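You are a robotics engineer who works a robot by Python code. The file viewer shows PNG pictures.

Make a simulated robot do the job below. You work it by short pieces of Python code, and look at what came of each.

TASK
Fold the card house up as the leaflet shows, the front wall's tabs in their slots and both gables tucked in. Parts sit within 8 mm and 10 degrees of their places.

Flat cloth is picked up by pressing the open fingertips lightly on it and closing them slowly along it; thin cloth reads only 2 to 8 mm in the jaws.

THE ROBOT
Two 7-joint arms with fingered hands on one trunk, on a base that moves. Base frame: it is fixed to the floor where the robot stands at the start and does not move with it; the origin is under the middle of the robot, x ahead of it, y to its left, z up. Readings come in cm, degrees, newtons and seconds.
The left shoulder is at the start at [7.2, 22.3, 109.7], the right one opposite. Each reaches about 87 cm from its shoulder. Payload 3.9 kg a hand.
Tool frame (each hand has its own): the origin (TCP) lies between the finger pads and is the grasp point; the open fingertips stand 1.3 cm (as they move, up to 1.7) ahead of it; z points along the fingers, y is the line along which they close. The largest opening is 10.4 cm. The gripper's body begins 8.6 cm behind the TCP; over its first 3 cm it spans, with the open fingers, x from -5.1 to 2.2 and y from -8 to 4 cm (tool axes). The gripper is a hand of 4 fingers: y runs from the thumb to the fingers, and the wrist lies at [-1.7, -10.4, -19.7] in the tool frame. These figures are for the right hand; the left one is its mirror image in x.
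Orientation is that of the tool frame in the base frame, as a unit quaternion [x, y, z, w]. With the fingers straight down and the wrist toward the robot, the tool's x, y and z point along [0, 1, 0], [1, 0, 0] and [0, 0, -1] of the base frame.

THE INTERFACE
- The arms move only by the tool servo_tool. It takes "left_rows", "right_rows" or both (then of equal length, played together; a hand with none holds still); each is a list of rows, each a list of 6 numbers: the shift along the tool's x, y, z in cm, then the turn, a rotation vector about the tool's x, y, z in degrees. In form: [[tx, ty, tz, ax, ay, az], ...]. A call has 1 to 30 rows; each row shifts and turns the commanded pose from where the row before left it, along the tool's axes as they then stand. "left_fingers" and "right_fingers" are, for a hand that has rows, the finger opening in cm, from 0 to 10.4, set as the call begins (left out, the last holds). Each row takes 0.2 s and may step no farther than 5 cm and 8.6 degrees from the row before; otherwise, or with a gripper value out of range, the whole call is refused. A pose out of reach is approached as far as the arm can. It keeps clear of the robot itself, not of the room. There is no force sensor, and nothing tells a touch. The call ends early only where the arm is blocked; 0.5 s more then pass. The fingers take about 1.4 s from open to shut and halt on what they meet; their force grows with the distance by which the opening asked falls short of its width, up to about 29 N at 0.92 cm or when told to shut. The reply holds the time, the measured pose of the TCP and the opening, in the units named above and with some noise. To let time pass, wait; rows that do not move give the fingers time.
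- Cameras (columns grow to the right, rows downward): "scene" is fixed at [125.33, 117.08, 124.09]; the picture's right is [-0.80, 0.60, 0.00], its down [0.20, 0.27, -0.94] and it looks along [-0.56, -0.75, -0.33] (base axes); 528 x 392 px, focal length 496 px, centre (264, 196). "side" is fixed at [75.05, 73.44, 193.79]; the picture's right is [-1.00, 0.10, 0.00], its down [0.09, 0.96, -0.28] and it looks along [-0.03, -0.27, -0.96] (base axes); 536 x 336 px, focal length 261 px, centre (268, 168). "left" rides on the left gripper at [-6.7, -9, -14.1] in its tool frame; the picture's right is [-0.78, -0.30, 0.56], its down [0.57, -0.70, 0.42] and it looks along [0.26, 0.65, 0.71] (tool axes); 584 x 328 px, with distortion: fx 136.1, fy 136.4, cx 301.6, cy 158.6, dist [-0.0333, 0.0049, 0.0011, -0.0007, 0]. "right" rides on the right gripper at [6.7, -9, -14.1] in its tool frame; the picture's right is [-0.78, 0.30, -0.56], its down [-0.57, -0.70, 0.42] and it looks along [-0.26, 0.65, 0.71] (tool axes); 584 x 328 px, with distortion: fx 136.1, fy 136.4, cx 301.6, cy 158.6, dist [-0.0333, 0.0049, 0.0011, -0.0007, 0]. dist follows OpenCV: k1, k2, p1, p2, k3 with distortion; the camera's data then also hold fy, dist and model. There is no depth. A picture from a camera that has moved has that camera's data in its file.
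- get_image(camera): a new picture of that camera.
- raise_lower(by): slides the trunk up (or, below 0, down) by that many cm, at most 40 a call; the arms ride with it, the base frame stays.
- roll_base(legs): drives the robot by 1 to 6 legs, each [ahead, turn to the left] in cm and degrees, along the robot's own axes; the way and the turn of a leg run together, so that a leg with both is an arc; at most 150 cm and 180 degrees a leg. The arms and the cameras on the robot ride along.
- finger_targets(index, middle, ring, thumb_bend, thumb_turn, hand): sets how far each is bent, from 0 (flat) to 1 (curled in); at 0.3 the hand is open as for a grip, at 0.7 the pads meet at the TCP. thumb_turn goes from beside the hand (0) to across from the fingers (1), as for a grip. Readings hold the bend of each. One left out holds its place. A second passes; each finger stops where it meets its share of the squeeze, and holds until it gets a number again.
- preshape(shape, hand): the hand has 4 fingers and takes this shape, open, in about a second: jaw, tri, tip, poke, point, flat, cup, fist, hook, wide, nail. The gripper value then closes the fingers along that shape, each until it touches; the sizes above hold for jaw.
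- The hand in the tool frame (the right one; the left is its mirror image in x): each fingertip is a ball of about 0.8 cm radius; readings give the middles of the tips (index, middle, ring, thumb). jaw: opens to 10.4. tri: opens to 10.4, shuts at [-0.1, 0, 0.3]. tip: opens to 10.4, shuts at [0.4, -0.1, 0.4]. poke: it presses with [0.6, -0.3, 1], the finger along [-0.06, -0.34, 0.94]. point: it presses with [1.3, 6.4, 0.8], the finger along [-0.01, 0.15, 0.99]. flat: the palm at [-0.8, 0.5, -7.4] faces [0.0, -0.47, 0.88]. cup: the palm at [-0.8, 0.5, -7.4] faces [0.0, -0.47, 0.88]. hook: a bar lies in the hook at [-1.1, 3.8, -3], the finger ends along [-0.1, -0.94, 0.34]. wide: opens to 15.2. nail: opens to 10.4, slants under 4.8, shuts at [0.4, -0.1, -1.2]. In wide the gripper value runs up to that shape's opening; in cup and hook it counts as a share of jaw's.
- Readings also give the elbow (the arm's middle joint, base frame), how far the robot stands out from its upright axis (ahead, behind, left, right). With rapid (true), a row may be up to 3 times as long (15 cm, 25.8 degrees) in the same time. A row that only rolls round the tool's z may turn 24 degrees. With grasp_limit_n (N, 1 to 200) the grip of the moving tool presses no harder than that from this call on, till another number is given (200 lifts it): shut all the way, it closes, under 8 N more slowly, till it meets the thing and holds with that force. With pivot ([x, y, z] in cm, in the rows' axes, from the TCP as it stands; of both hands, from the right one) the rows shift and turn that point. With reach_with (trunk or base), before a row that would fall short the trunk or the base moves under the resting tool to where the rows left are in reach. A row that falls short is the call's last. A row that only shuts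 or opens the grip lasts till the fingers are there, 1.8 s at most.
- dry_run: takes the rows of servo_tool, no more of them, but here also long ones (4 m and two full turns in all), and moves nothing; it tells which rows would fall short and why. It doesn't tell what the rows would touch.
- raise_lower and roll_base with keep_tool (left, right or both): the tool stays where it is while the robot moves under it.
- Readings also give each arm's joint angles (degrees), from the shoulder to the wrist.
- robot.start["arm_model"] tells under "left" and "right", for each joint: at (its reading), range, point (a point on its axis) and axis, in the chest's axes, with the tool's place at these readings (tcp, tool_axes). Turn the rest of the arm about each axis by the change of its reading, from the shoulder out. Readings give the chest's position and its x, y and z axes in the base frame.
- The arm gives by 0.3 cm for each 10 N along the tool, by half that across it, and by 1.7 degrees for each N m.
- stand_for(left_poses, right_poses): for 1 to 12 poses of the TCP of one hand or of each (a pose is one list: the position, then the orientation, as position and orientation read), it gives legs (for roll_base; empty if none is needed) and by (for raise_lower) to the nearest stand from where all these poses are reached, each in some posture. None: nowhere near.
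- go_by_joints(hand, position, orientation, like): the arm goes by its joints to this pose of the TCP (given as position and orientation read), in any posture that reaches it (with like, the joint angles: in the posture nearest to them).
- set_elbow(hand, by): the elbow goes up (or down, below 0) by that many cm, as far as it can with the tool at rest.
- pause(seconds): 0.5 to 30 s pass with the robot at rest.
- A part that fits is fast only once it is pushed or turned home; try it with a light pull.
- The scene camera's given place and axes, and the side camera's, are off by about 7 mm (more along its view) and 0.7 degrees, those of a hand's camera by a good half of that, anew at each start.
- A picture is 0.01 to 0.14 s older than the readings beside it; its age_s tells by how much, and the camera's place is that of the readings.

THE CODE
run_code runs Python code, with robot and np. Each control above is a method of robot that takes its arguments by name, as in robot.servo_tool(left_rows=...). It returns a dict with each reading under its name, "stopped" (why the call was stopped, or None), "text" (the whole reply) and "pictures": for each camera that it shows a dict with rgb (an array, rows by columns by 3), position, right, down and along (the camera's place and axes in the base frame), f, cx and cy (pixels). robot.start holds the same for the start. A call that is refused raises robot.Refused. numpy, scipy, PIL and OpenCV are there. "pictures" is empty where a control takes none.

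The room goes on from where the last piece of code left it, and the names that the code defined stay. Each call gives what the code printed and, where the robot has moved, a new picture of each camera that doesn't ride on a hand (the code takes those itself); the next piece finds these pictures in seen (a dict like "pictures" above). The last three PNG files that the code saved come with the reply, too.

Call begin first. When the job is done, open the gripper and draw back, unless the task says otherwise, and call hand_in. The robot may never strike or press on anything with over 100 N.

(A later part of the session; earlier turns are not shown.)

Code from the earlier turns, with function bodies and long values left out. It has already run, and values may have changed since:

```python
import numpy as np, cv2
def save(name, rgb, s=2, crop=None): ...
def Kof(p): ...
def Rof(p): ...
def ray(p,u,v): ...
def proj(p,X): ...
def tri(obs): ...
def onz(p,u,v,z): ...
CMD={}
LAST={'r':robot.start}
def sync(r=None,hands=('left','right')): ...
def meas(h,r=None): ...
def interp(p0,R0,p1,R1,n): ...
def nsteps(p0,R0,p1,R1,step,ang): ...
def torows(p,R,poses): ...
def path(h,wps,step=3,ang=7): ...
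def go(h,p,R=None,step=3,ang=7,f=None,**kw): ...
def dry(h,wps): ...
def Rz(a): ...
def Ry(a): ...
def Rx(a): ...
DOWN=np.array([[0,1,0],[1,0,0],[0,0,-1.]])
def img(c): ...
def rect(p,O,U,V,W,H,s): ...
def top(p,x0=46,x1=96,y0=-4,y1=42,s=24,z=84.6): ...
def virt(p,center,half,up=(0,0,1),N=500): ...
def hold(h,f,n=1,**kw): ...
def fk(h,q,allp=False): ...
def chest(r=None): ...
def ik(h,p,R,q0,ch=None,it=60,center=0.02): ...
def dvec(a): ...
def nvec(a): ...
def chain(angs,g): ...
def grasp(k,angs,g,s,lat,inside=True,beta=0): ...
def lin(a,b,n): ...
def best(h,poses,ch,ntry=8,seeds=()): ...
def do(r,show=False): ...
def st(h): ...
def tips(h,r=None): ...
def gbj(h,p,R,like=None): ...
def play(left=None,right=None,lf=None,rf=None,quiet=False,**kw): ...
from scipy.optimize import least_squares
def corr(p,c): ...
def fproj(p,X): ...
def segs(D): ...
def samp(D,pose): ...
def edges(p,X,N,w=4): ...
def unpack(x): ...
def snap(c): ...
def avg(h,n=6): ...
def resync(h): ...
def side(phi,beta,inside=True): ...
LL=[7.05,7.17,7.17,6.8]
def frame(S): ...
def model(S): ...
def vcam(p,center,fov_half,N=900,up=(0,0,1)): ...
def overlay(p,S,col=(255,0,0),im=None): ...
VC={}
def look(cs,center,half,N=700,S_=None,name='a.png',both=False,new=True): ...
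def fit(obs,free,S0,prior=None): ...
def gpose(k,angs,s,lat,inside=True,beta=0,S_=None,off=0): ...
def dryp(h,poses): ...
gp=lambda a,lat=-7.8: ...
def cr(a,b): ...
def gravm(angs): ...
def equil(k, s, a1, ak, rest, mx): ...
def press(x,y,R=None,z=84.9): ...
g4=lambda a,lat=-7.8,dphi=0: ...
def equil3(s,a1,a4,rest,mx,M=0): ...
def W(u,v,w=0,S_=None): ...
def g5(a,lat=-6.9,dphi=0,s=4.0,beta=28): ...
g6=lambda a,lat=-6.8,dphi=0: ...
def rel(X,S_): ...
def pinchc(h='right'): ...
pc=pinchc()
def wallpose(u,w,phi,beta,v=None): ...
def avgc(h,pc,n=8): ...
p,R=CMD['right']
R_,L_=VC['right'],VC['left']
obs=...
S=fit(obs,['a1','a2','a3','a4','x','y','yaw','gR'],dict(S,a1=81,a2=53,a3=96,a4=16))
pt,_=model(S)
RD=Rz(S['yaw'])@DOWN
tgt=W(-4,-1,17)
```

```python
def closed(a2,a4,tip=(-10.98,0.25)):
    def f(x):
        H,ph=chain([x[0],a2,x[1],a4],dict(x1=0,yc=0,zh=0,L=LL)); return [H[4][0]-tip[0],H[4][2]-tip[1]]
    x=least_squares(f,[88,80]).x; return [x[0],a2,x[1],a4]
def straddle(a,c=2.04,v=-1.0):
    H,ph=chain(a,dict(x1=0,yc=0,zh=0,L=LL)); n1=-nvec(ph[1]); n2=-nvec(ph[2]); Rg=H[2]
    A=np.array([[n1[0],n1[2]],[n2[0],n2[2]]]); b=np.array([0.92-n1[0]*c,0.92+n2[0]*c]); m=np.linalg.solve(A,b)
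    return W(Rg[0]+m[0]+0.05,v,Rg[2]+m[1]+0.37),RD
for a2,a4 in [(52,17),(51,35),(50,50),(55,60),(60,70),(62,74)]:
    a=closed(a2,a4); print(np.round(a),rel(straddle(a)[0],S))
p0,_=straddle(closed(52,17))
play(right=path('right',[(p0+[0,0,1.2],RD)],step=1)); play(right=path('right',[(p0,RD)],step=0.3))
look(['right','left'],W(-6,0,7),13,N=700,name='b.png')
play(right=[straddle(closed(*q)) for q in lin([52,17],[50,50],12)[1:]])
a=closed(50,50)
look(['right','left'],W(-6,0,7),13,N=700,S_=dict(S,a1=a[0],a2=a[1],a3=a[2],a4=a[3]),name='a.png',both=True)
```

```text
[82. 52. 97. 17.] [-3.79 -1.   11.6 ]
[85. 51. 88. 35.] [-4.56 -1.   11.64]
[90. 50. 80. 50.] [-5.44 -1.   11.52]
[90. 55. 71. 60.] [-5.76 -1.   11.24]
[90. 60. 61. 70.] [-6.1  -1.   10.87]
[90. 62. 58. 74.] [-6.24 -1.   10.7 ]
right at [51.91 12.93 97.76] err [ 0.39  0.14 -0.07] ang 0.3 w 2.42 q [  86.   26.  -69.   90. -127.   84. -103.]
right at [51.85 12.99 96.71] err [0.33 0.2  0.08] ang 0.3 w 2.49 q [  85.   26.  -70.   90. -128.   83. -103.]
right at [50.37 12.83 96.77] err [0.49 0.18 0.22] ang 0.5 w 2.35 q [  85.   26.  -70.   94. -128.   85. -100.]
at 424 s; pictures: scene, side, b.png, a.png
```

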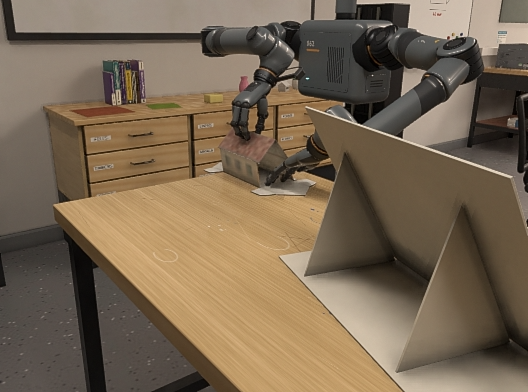

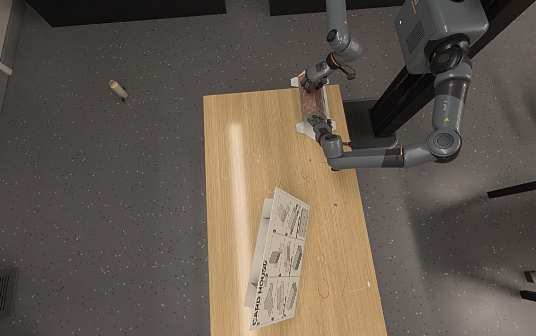

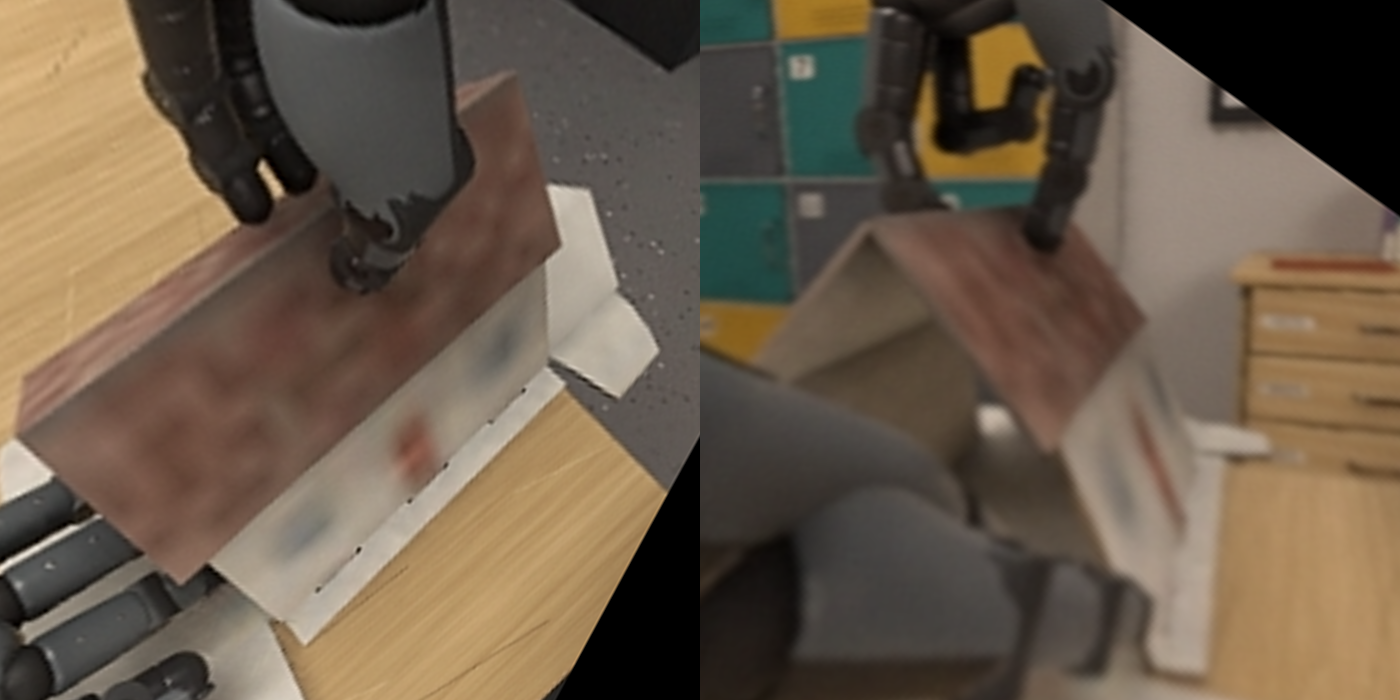

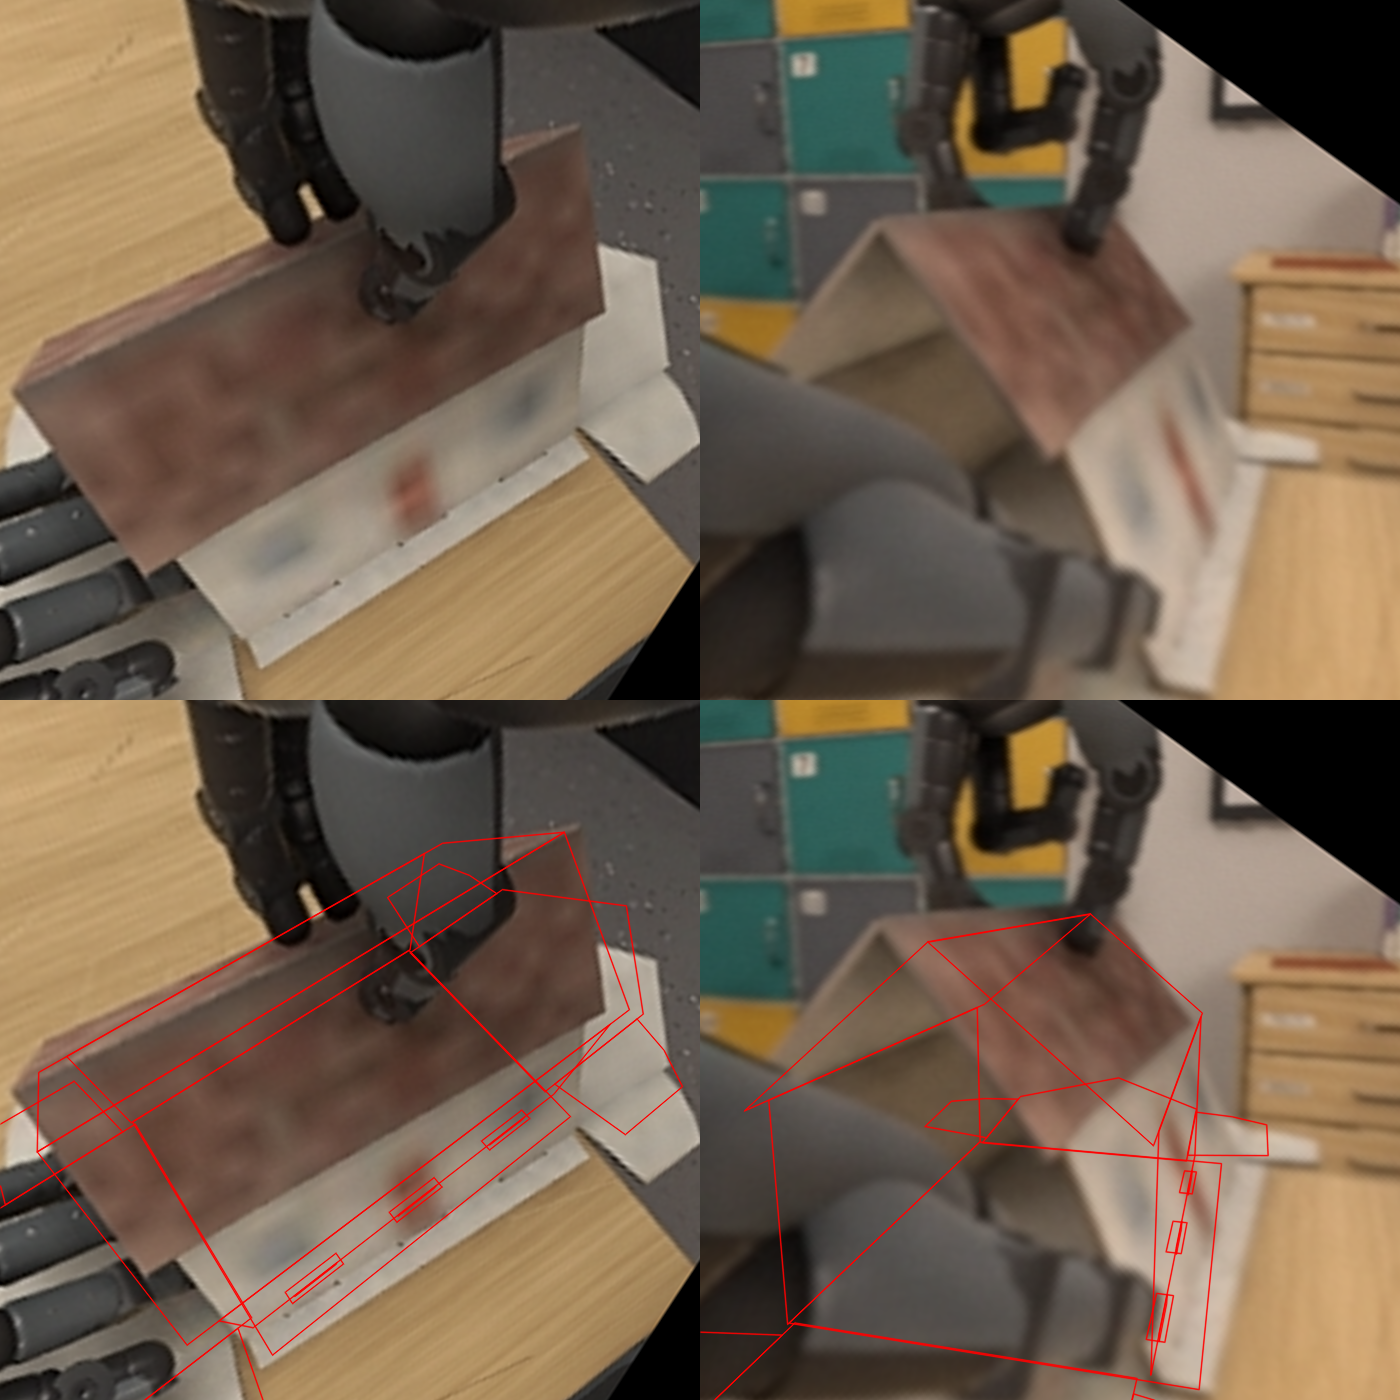

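```python
go('right',CMD['right'][0]+[0,0,3.5],step=0.6); do(robot.pause(seconds=0.5)); resync('right')
look(['right','left'],W(-6,0,6),14,N=700,name='a.png')
print(tips('left'),LAST['r']['left_bend'])
```

```text
right at [ 50.14  12.75 100.07] err [0.26 0.1  0.02] ang 0.3 w 2.32 q [  89.   28.  -67.   94. -124.   87. -102.]
[[46.73 21.69 85.98]
 [49.36 20.67 85.79]
 [51.87 22.31 85.78]
 [43.89 24.68 89.15]] [0.08, 0.05, 0.1, 0.74, 0.0]
at 430 s; pictures: scene, side, a.png
```

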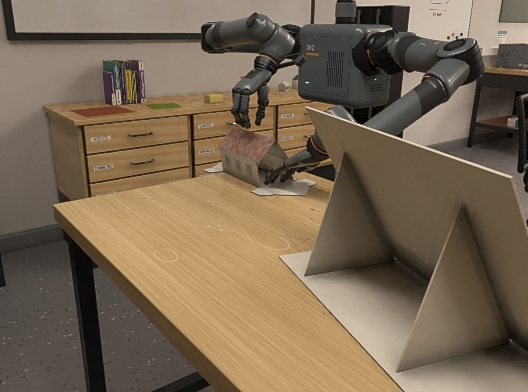

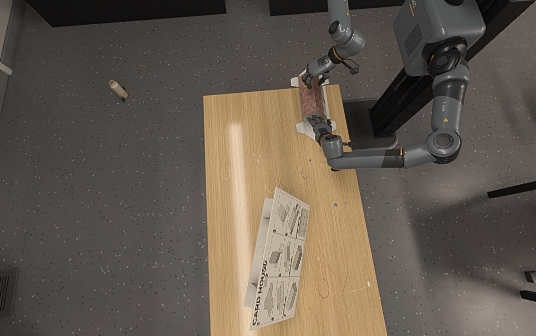

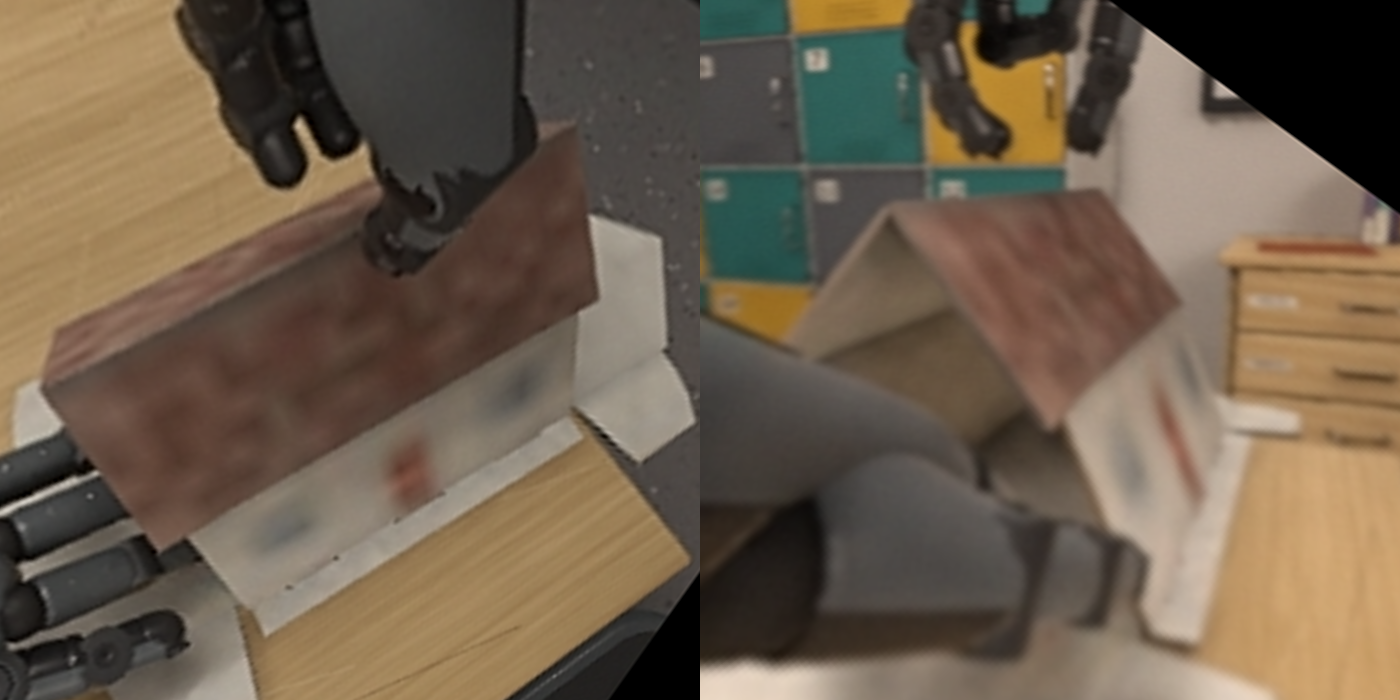

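```python
R_,L_=VC['right'],VC['left']
obs=[(R_,'r11R',577,124),(R_,'r21R',598,298),(R_,'r11L',42,389),(R_,'r10L',58,331),(R_,'r21L',162,553),(R_,'fw1L',252,610),(R_,'flnL',266,635),(R_,'flnR',583,438),(R_,'fRnb',641,462),(R_,'gRap',661,236),
(L_,'r11L',189,204),(L_,'r11R',400,190),(L_,'r21R',483,303),(L_,'r21L',352,432),(L_,'flnL',497,645),(L_,'flnR',550,438)]
S=fit(obs,['a1','a2','a3','a4','x','y','yaw','gR'],dict(S,yaw=-2))
RD=Rz(S['yaw'])@DOWN
VV=6.6
p0,_=straddle(closed(52,17),v=VV)
dryp('right',path('right',[(p0+[0,0,3],RD),(p0,RD),straddle(closed(62,74),v=VV)]))
play(right=path('right',[(p0+[0,0,3],RD)],step=1.5)); do(robot.pause(seconds=0.5)); resync('right')
play(right=path('right',[(p0+[0,0,1],RD)],step=1)+path('right',[(p0+[0,0,1],RD)],step=100)); play(right=path('right',[(p0,RD)],step=0.3))
play(right=[straddle(closed(*q),v=VV) for q in lin([52,17],[54,45],12)[1:]])
a=closed(54,45)
look(['right','left'],W(-6,0,7),13,N=700,S_=dict(S,a1=a[0],a2=a[1],a3=a[2],a4=a[3]),name='a.png',both=True)
```

```text
{'a1': 80.6, 'a2': 53.88, 'a3': 96.84, 'a4': 15.75, 'x': 54.13, 'y': 13.39, 'yaw': -0.77, 'gR': -3.26} res [0.1  0.15 0.19 0.08 0.05 0.01 0.1  0.12 0.18 0.08 0.07 0.14 0.14 0.14
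 0.19 0.1 ]
every row is in reach
right at [50.43 20.13 99.61] err [ 0.    0.09 -0.02] ang 0.0 w 2.32 q [  94.   12.  -68.   76. -125.   90.  -98.]
right at [50.48 20.01 97.75] err [ 0.05 -0.03  0.12] ang 0.4 w 2.32 q [  93.   12.  -70.   76. -126.   88.  -97.]
right at [50.38 19.96 96.84] err [-0.05 -0.08  0.21] ang 0.6 w 2.34 q [  92.   11.  -71.   76. -127.   88.  -97.]
right at [49.89 19.75 96.84] err [ 0.57 -0.31  0.3 ] ang 0.7 w 2.5 q [  93.   12.  -71.   78. -127.   89.  -96.]
at 440 s; pictures: scene, side, a.png
```

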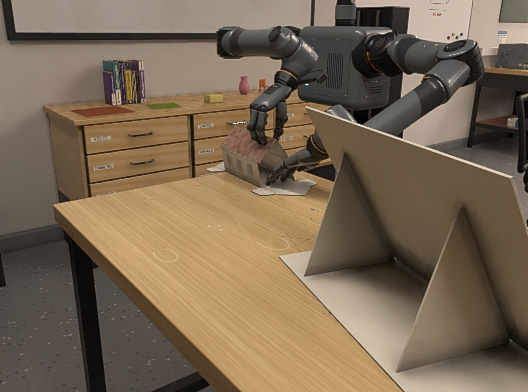

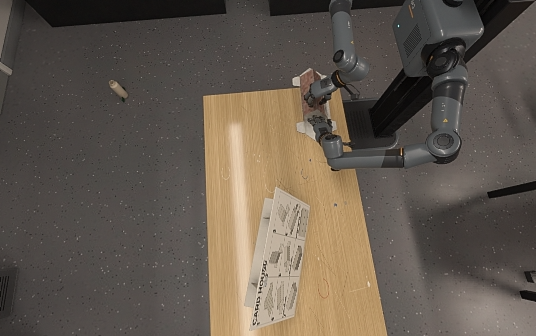

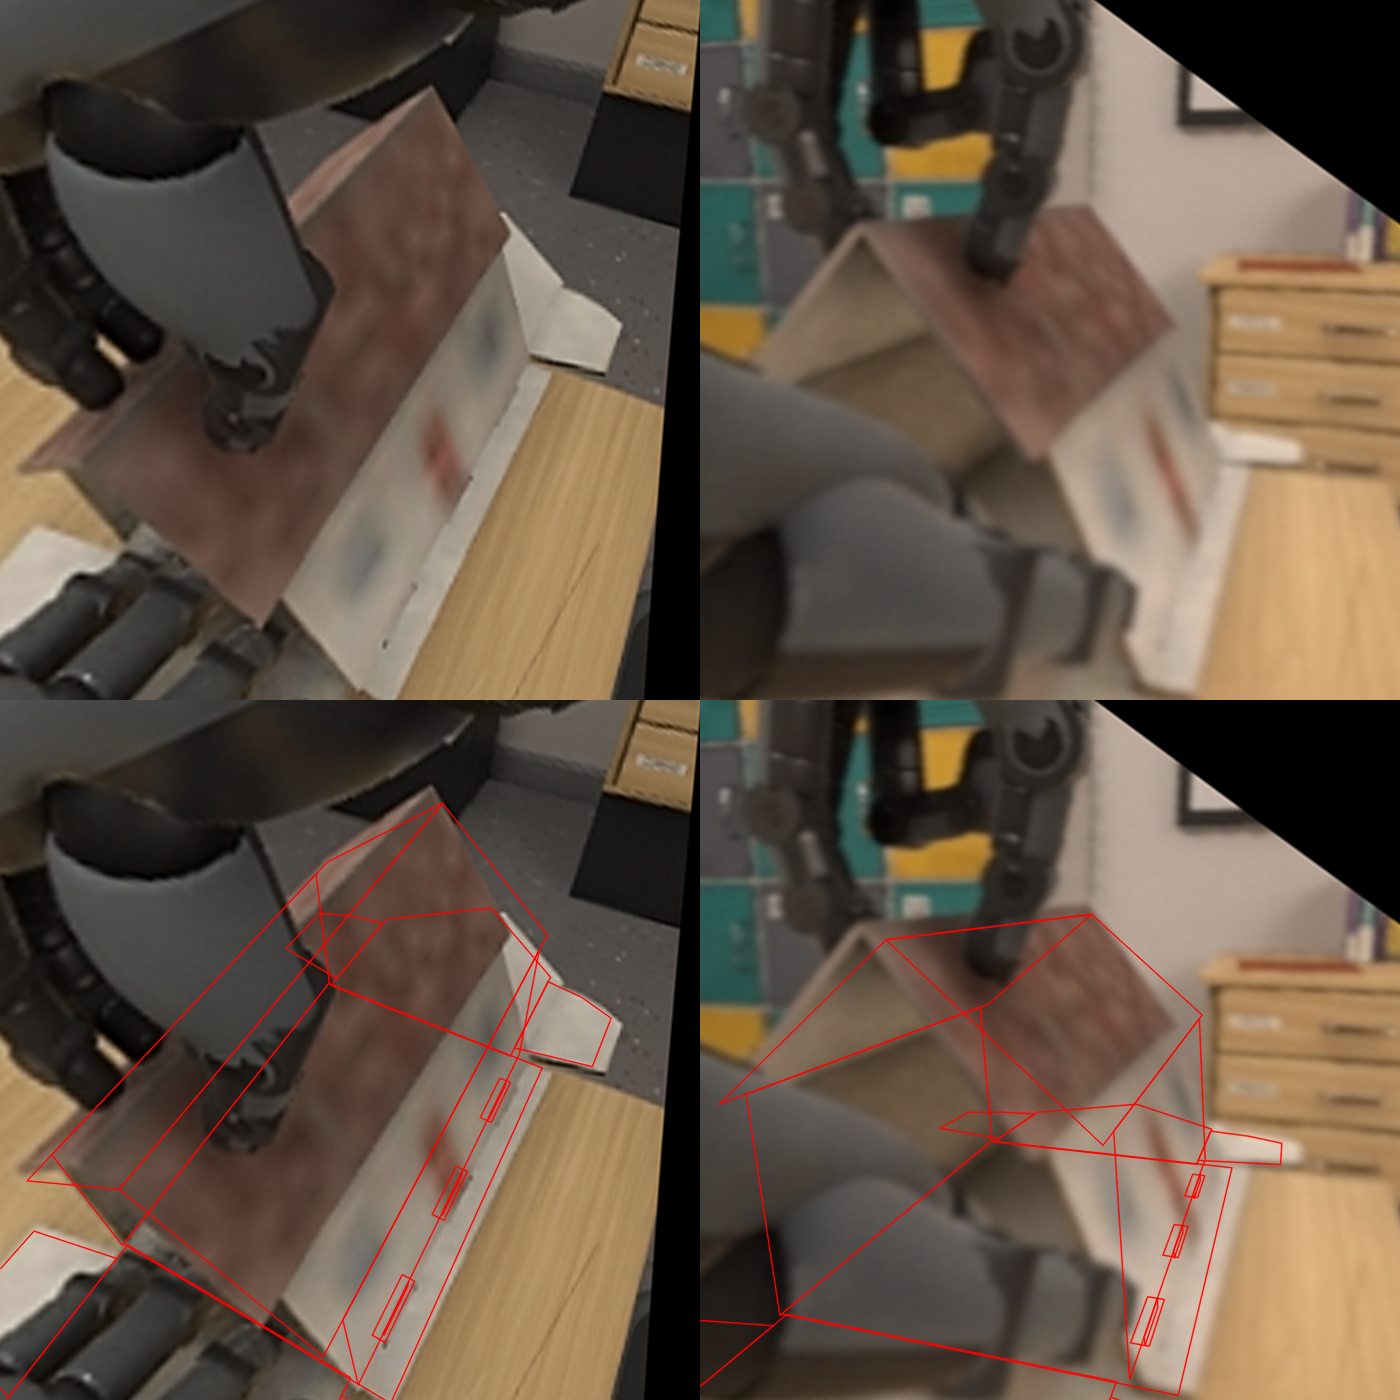

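```python
p,R=CMD['right']
play(right=path('right',[(p+[0.8,0,0.2],R),(p+[0.8,0,2.5],R)],step=0.4)); hold('right',6); do(robot.pause(seconds=0.5)); resync('right')
print(LAST['r']['right_fingertips'],tips('left'))
look(['right','left'],W(-6,0,6),14,N=700,S_=S,name='a.png',both=True)
```

```text
right at [50.13 20.03 99.06] err [ 0.01 -0.03  0.02] ang 0.4 w 2.4 q [  95.   12.  -69.   76. -124.   90.  -98.]
[[0.98, 3.78, 0.26], [-1.14, 3.79, 0.37], [-3.04, -0.71, -5.46], [0.01, -3.9, 0.33]] [[46.5  21.57 85.97]
 [49.17 20.64 85.73]
 [51.71 22.04 85.79]
 [43.73 24.56 89.14]]
at 447 s; pictures: scene, side, a.png
```

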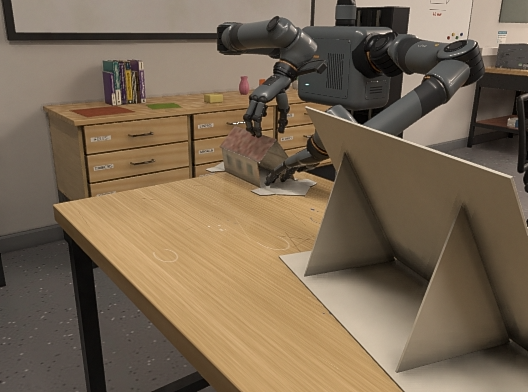

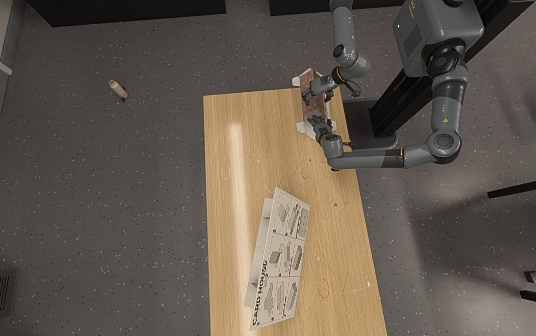

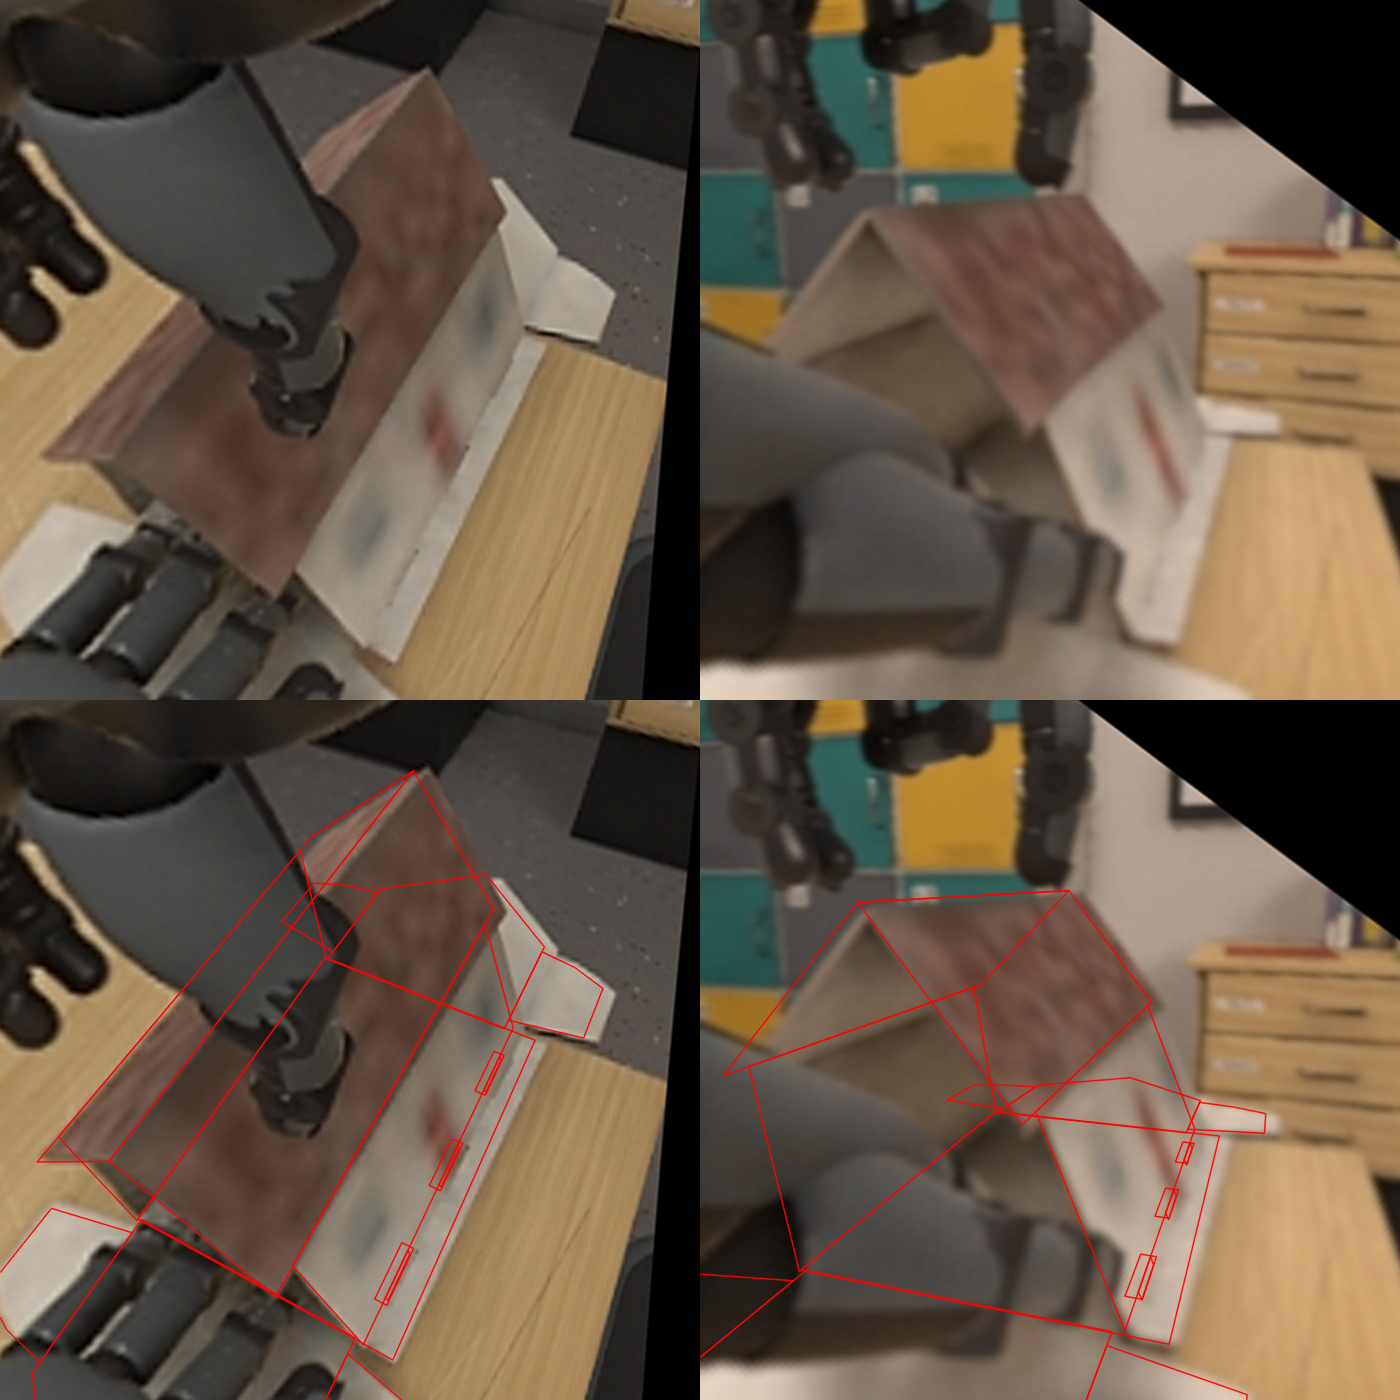

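```python
R_,L_=VC['right'],VC['left']
obs=[(R_,'r11R',429,68),(R_,'r21R',505,215),(R_,'r11L',113,458),(R_,'r10L',42,460),(R_,'r21L',276,596),(R_,'flnL',395,661),(R_,'flnR',546,342),(R_,'fRnb',599,342),(R_,'fLfb',52,505),
(L_,'r11L',170,209),(L_,'r11R',384,195),(L_,'r21R',465,306),(L_,'r21L',330,436),(L_,'flnL',477,645),(L_,'flnR',533,438)]
S=fit(obs,['a1','a2','a3','a4','x','y','yaw','gR'],S)
RD=Rz(S['yaw'])@DOWN
FB=np.array([0,3.79,0.33])
def roofpush(a,v=VV,du=0,dz=0,sr=1.6):
    H,ph=chain(a,dict(x1=0,yc=0,zh=0,L=LL)); B=H[2]-sr*dvec(ph[1])-0.92*nvec(ph[1]); return W(B[0]+du,v,B[2]+dz)-RD@FB,RD
a0=[S[k] for k in('a1','a2','a3','a4')]
p0,_=roofpush(a0); print(rel(p0,S),rel(roofpush(closed(52,35))[0],S),rel(roofpush(closed(52,50))[0],S))
play(right=path('right',[(p0+[0.6,0,1.5],RD),(p0+[0.5,0,0.1],RD)],step=0.6))
for du in [0,-0.7,-1.4]:
    play(right=path('right',[(p0+[du,0,0.1],RD)],step=0.15)); print(tips('left')[1])
look(['right','left'],W(-6,0,6),14,N=700,S_=S,name='a.png',both=True)
```

```text
{'a1': 80.02, 'a2': 55.63, 'a3': 96.41, 'a4': 15.75, 'x': 53.72, 'y': 13.15, 'yaw': -2.27, 'gR': 10.14} res [0.29 0.02 0.17 0.15 0.12 0.09 0.18 0.12 0.29 0.1  0.17 0.12 0.17 0.08
 0.08]
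[-5.91  6.6  11.82] [-6.57  6.6  11.84] [-7.34  6.6  11.62]
right at [48.78 19.86 96.7 ] err [ 0.2  -0.12 -0.25] ang 0.2 w 5.99 q [  94.   11.  -71.   79. -126.   90.  -93.]
right at [48.14 20.02 96.85] err [ 0.06  0.04 -0.1 ] ang 0.4 w 6.03 q [  94.   12.  -71.   80. -126.   91.  -92.]
[49.33 20.53 85.99]
right at [47.74 19.91 96.95] err [ 0.36 -0.07 -0.  ] ang 0.6 w 6.31 q [  94.   12.  -71.   81. -126.   91.  -91.]
[49.38 20.58 85.72]
right at [47.27 19.94 97.12] err [ 0.59 -0.04  0.17] ang 1.0 w 6.29 q [  94.   12.  -71.   82. -126.   92.  -90.]
[49.16 20.61 85.71]
at 453 s; pictures: scene, side, a.png
```

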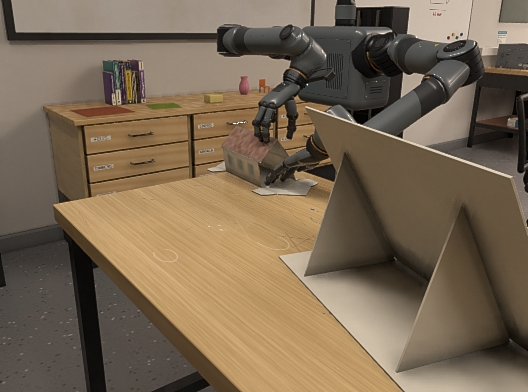

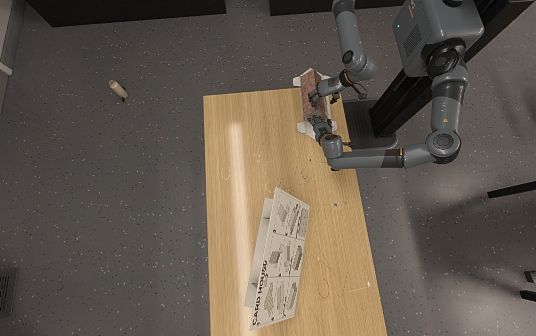

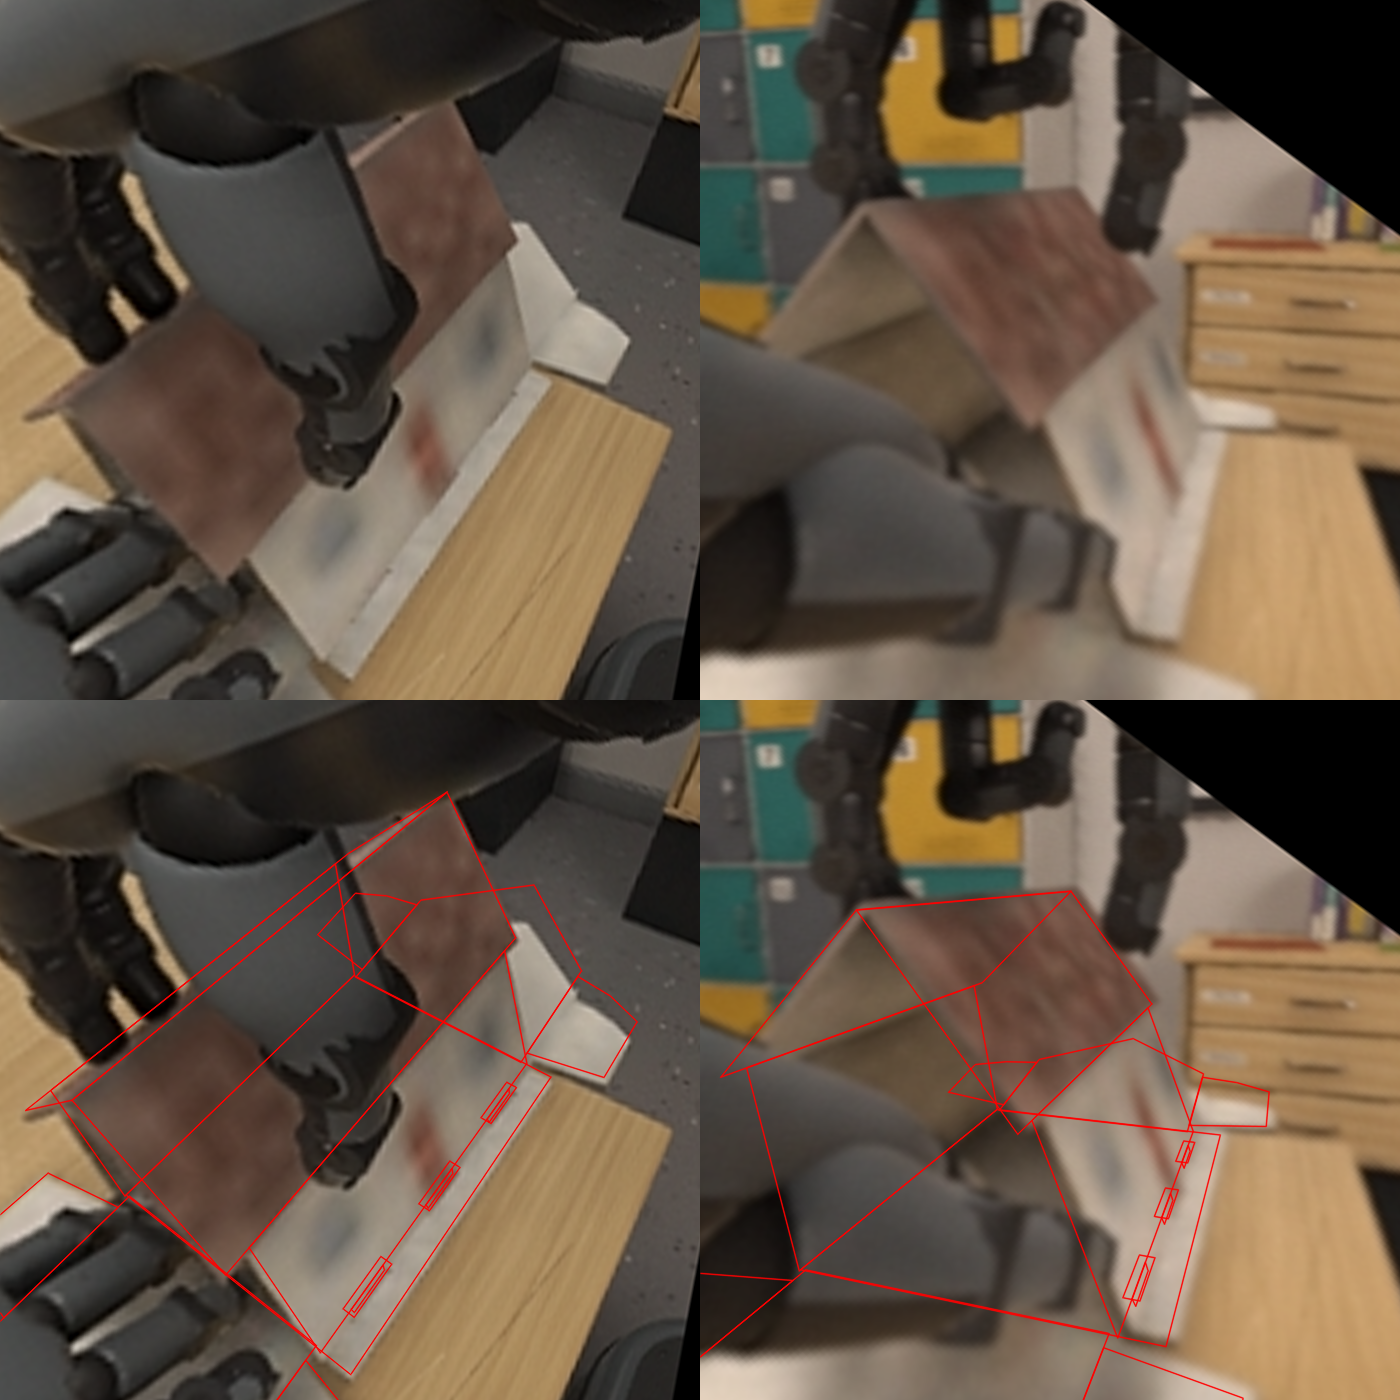

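```python
p,R=CMD['right']
play(right=path('right',[(p+[1.6,0,0.2],R),(p+[1.6,0,4],R),(p+[1.6,-6,5],R)],step=0.7))
go('left',CMD['left'][0]+[0,0,2.2],step=0.7); go('left',CMD['left'][0]+[0,5,1.5],step=1.5); do(robot.pause(seconds=0.5)); resync('left'); resync('right')
look(['right','left'],W(-6,0,5),15,N=700,S_=dict(S,gR=-2),name='a.png',both=True)
```

```text
right at [ 48.46  13.79 101.91] err [ 0.18 -0.19 -0.04] ang 0.4 w 6.08 q [  94.   25.  -67.   92. -121.   94.  -94.]
left at [47.43 30.47 85.98] err [-0.09 -0.03  0.12] ang 0.0 w 3.68 q [ 43.  89. -67.  92. -45.  59.  86.]
left at [47.71 35.62 87.31] err [ 0.19  0.12 -0.05] ang 0.1 w 3.68 q [ 40.  91. -66.  87. -41.  64.  79.]
at 467 s; pictures: scene, side, a.png
```

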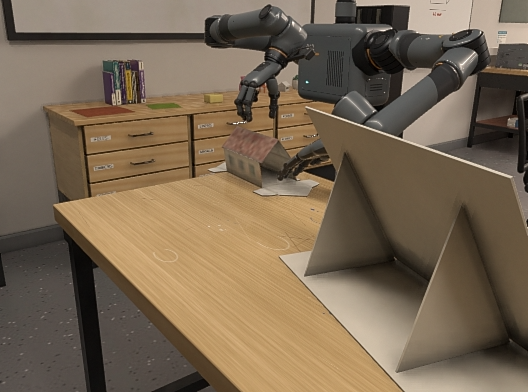

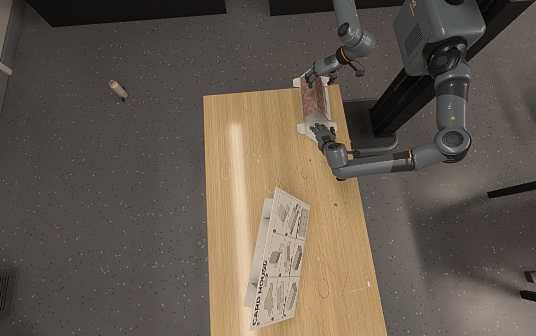

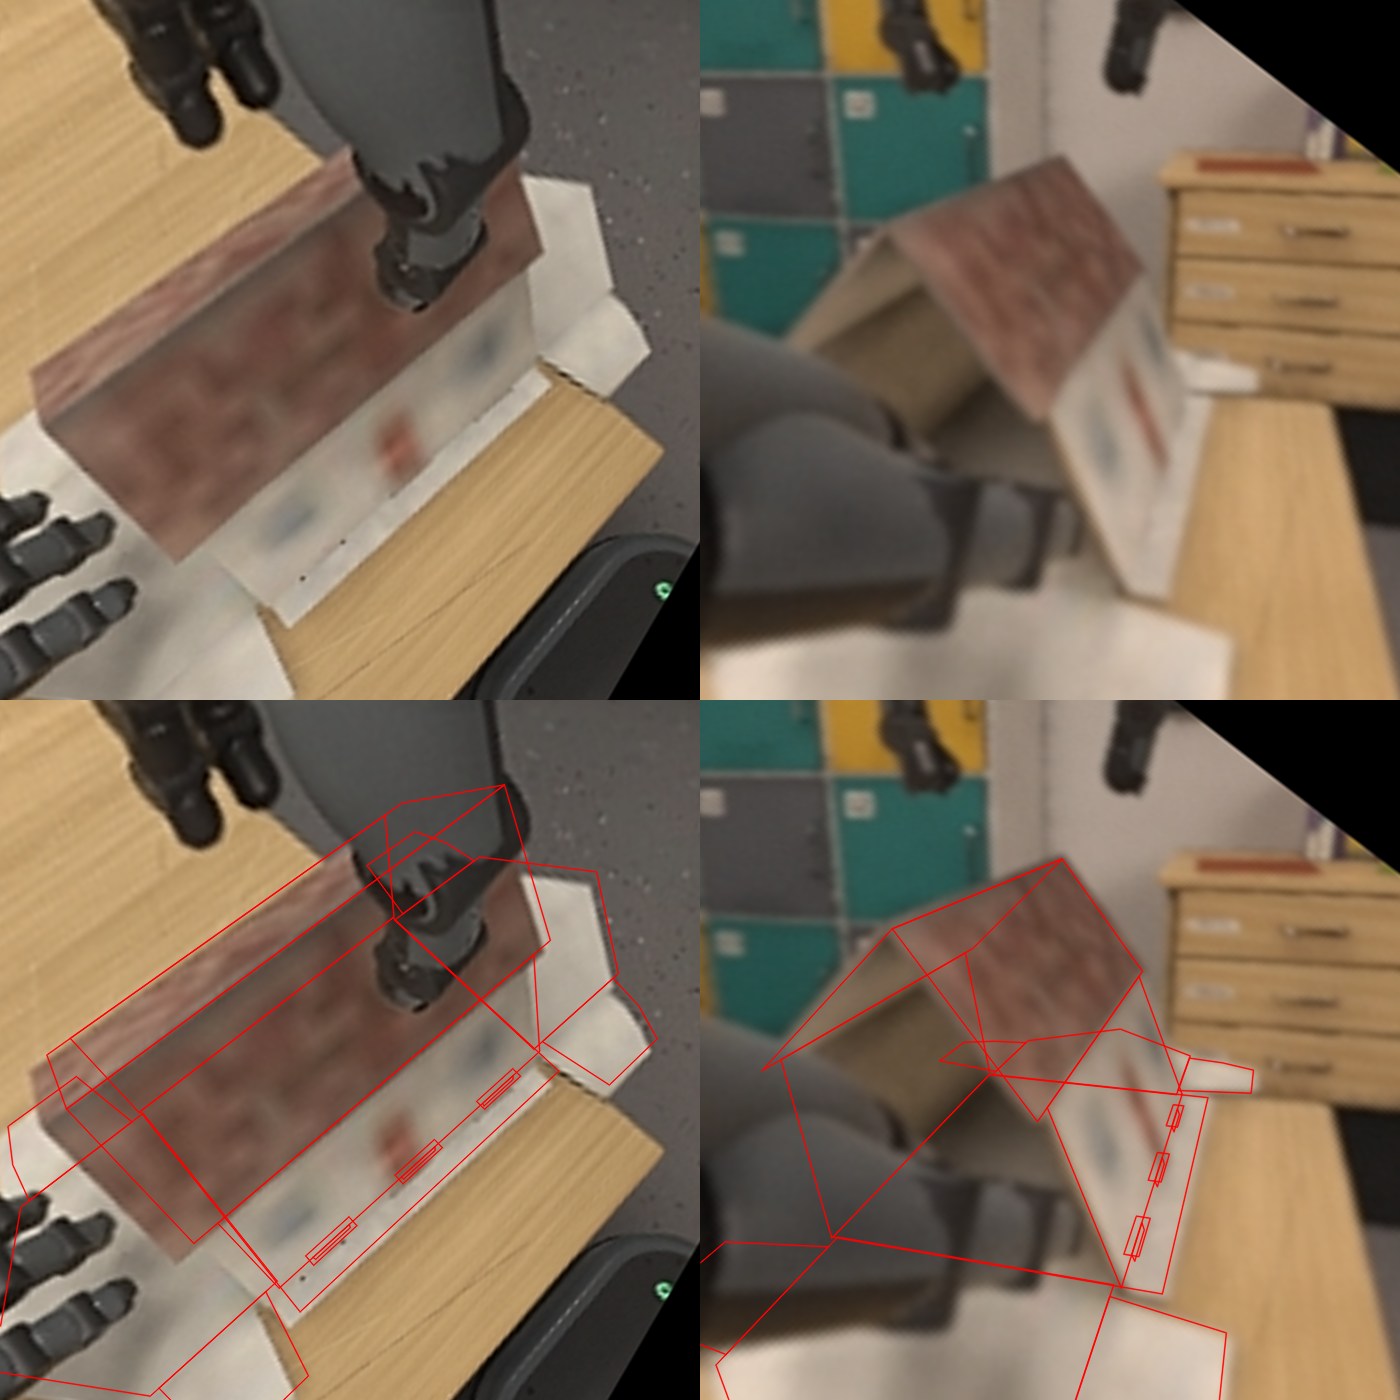

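```python
R_,L_=VC['right'],VC['left']
obs=[(R_,'r21R',543,251),(R_,'r11L',42,428),(R_,'r10L',30,375),(R_,'r21L',176,564),(R_,'flnL',287,628),(R_,'flnR',553,386),(R_,'fRnb',605,399),(R_,'gRap',591,184),
(L_,'r11L',188,227),(L_,'r11R',362,155),(L_,'r21R',444,268),(L_,'r21L',340,422),(L_,'flnL',468,598),(L_,'flnR',514,397),(L_,'fLnb',532,637)]
S=fit(obs,['a1','a2','a3','a4','x','y','yaw','gR'],dict(S,gR=-2))
r=do(robot.finger_targets(index=0.03,middle=0.0,ring=0.12,hand='left')); ft=np.array(r['left_fingertips']); print(ft)
RF=Rz(S['yaw']-68)@DOWN; ring=ft[2]
fp=lambda u,v,w:(W(u,v,w)-RF@ring,RF)
wps=[fp(-14,16,5),fp(-14.5,6,5),fp(-12.3,1,3.0),fp(-12.05,1,1.6)]
if dryp('left',path('left',wps+[fp(-12.05,1,0.2)])):
    play(left=path('left',wps,step=2)); do(robot.pause(seconds=0.5)); resync('left'); print(rel(tips('left'),S))
look(['right','left'],W(-9,0,4),13,N=700,S_=S,name='a.png',both=True)
```

```text
{'a1': 81.08, 'a2': 52.05, 'a3': 98.23, 'a4': 15.75, 'x': 53.46, 'y': 13.9, 'yaw': -2.27, 'gR': -3.07} res [0.09 0.09 0.2  0.12 0.17 0.11 0.08 0.04 0.09 0.02 0.07 0.06 0.34 0.34
 0.37]
[[-1.57  9.39 -2.21]
 [ 1.18 10.55 -1.93]
 [ 3.63  8.44 -1.24]
 [-4.05  5.64 -4.75]]
every row is in reach
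left at [34.81 22.02 85.52] err [-0.38 -0.08  0.13] ang 0.1 w 3.66 q [ 19. 106. -56. 128. -52.  27. 107.]
[[-16.94  -1.93   2.73]
 [-13.95  -1.98   2.46]
 [-12.46   0.89   1.78]
 [-20.65   0.63   5.26]]
at 475 s; pictures: scene, side, a.png
```

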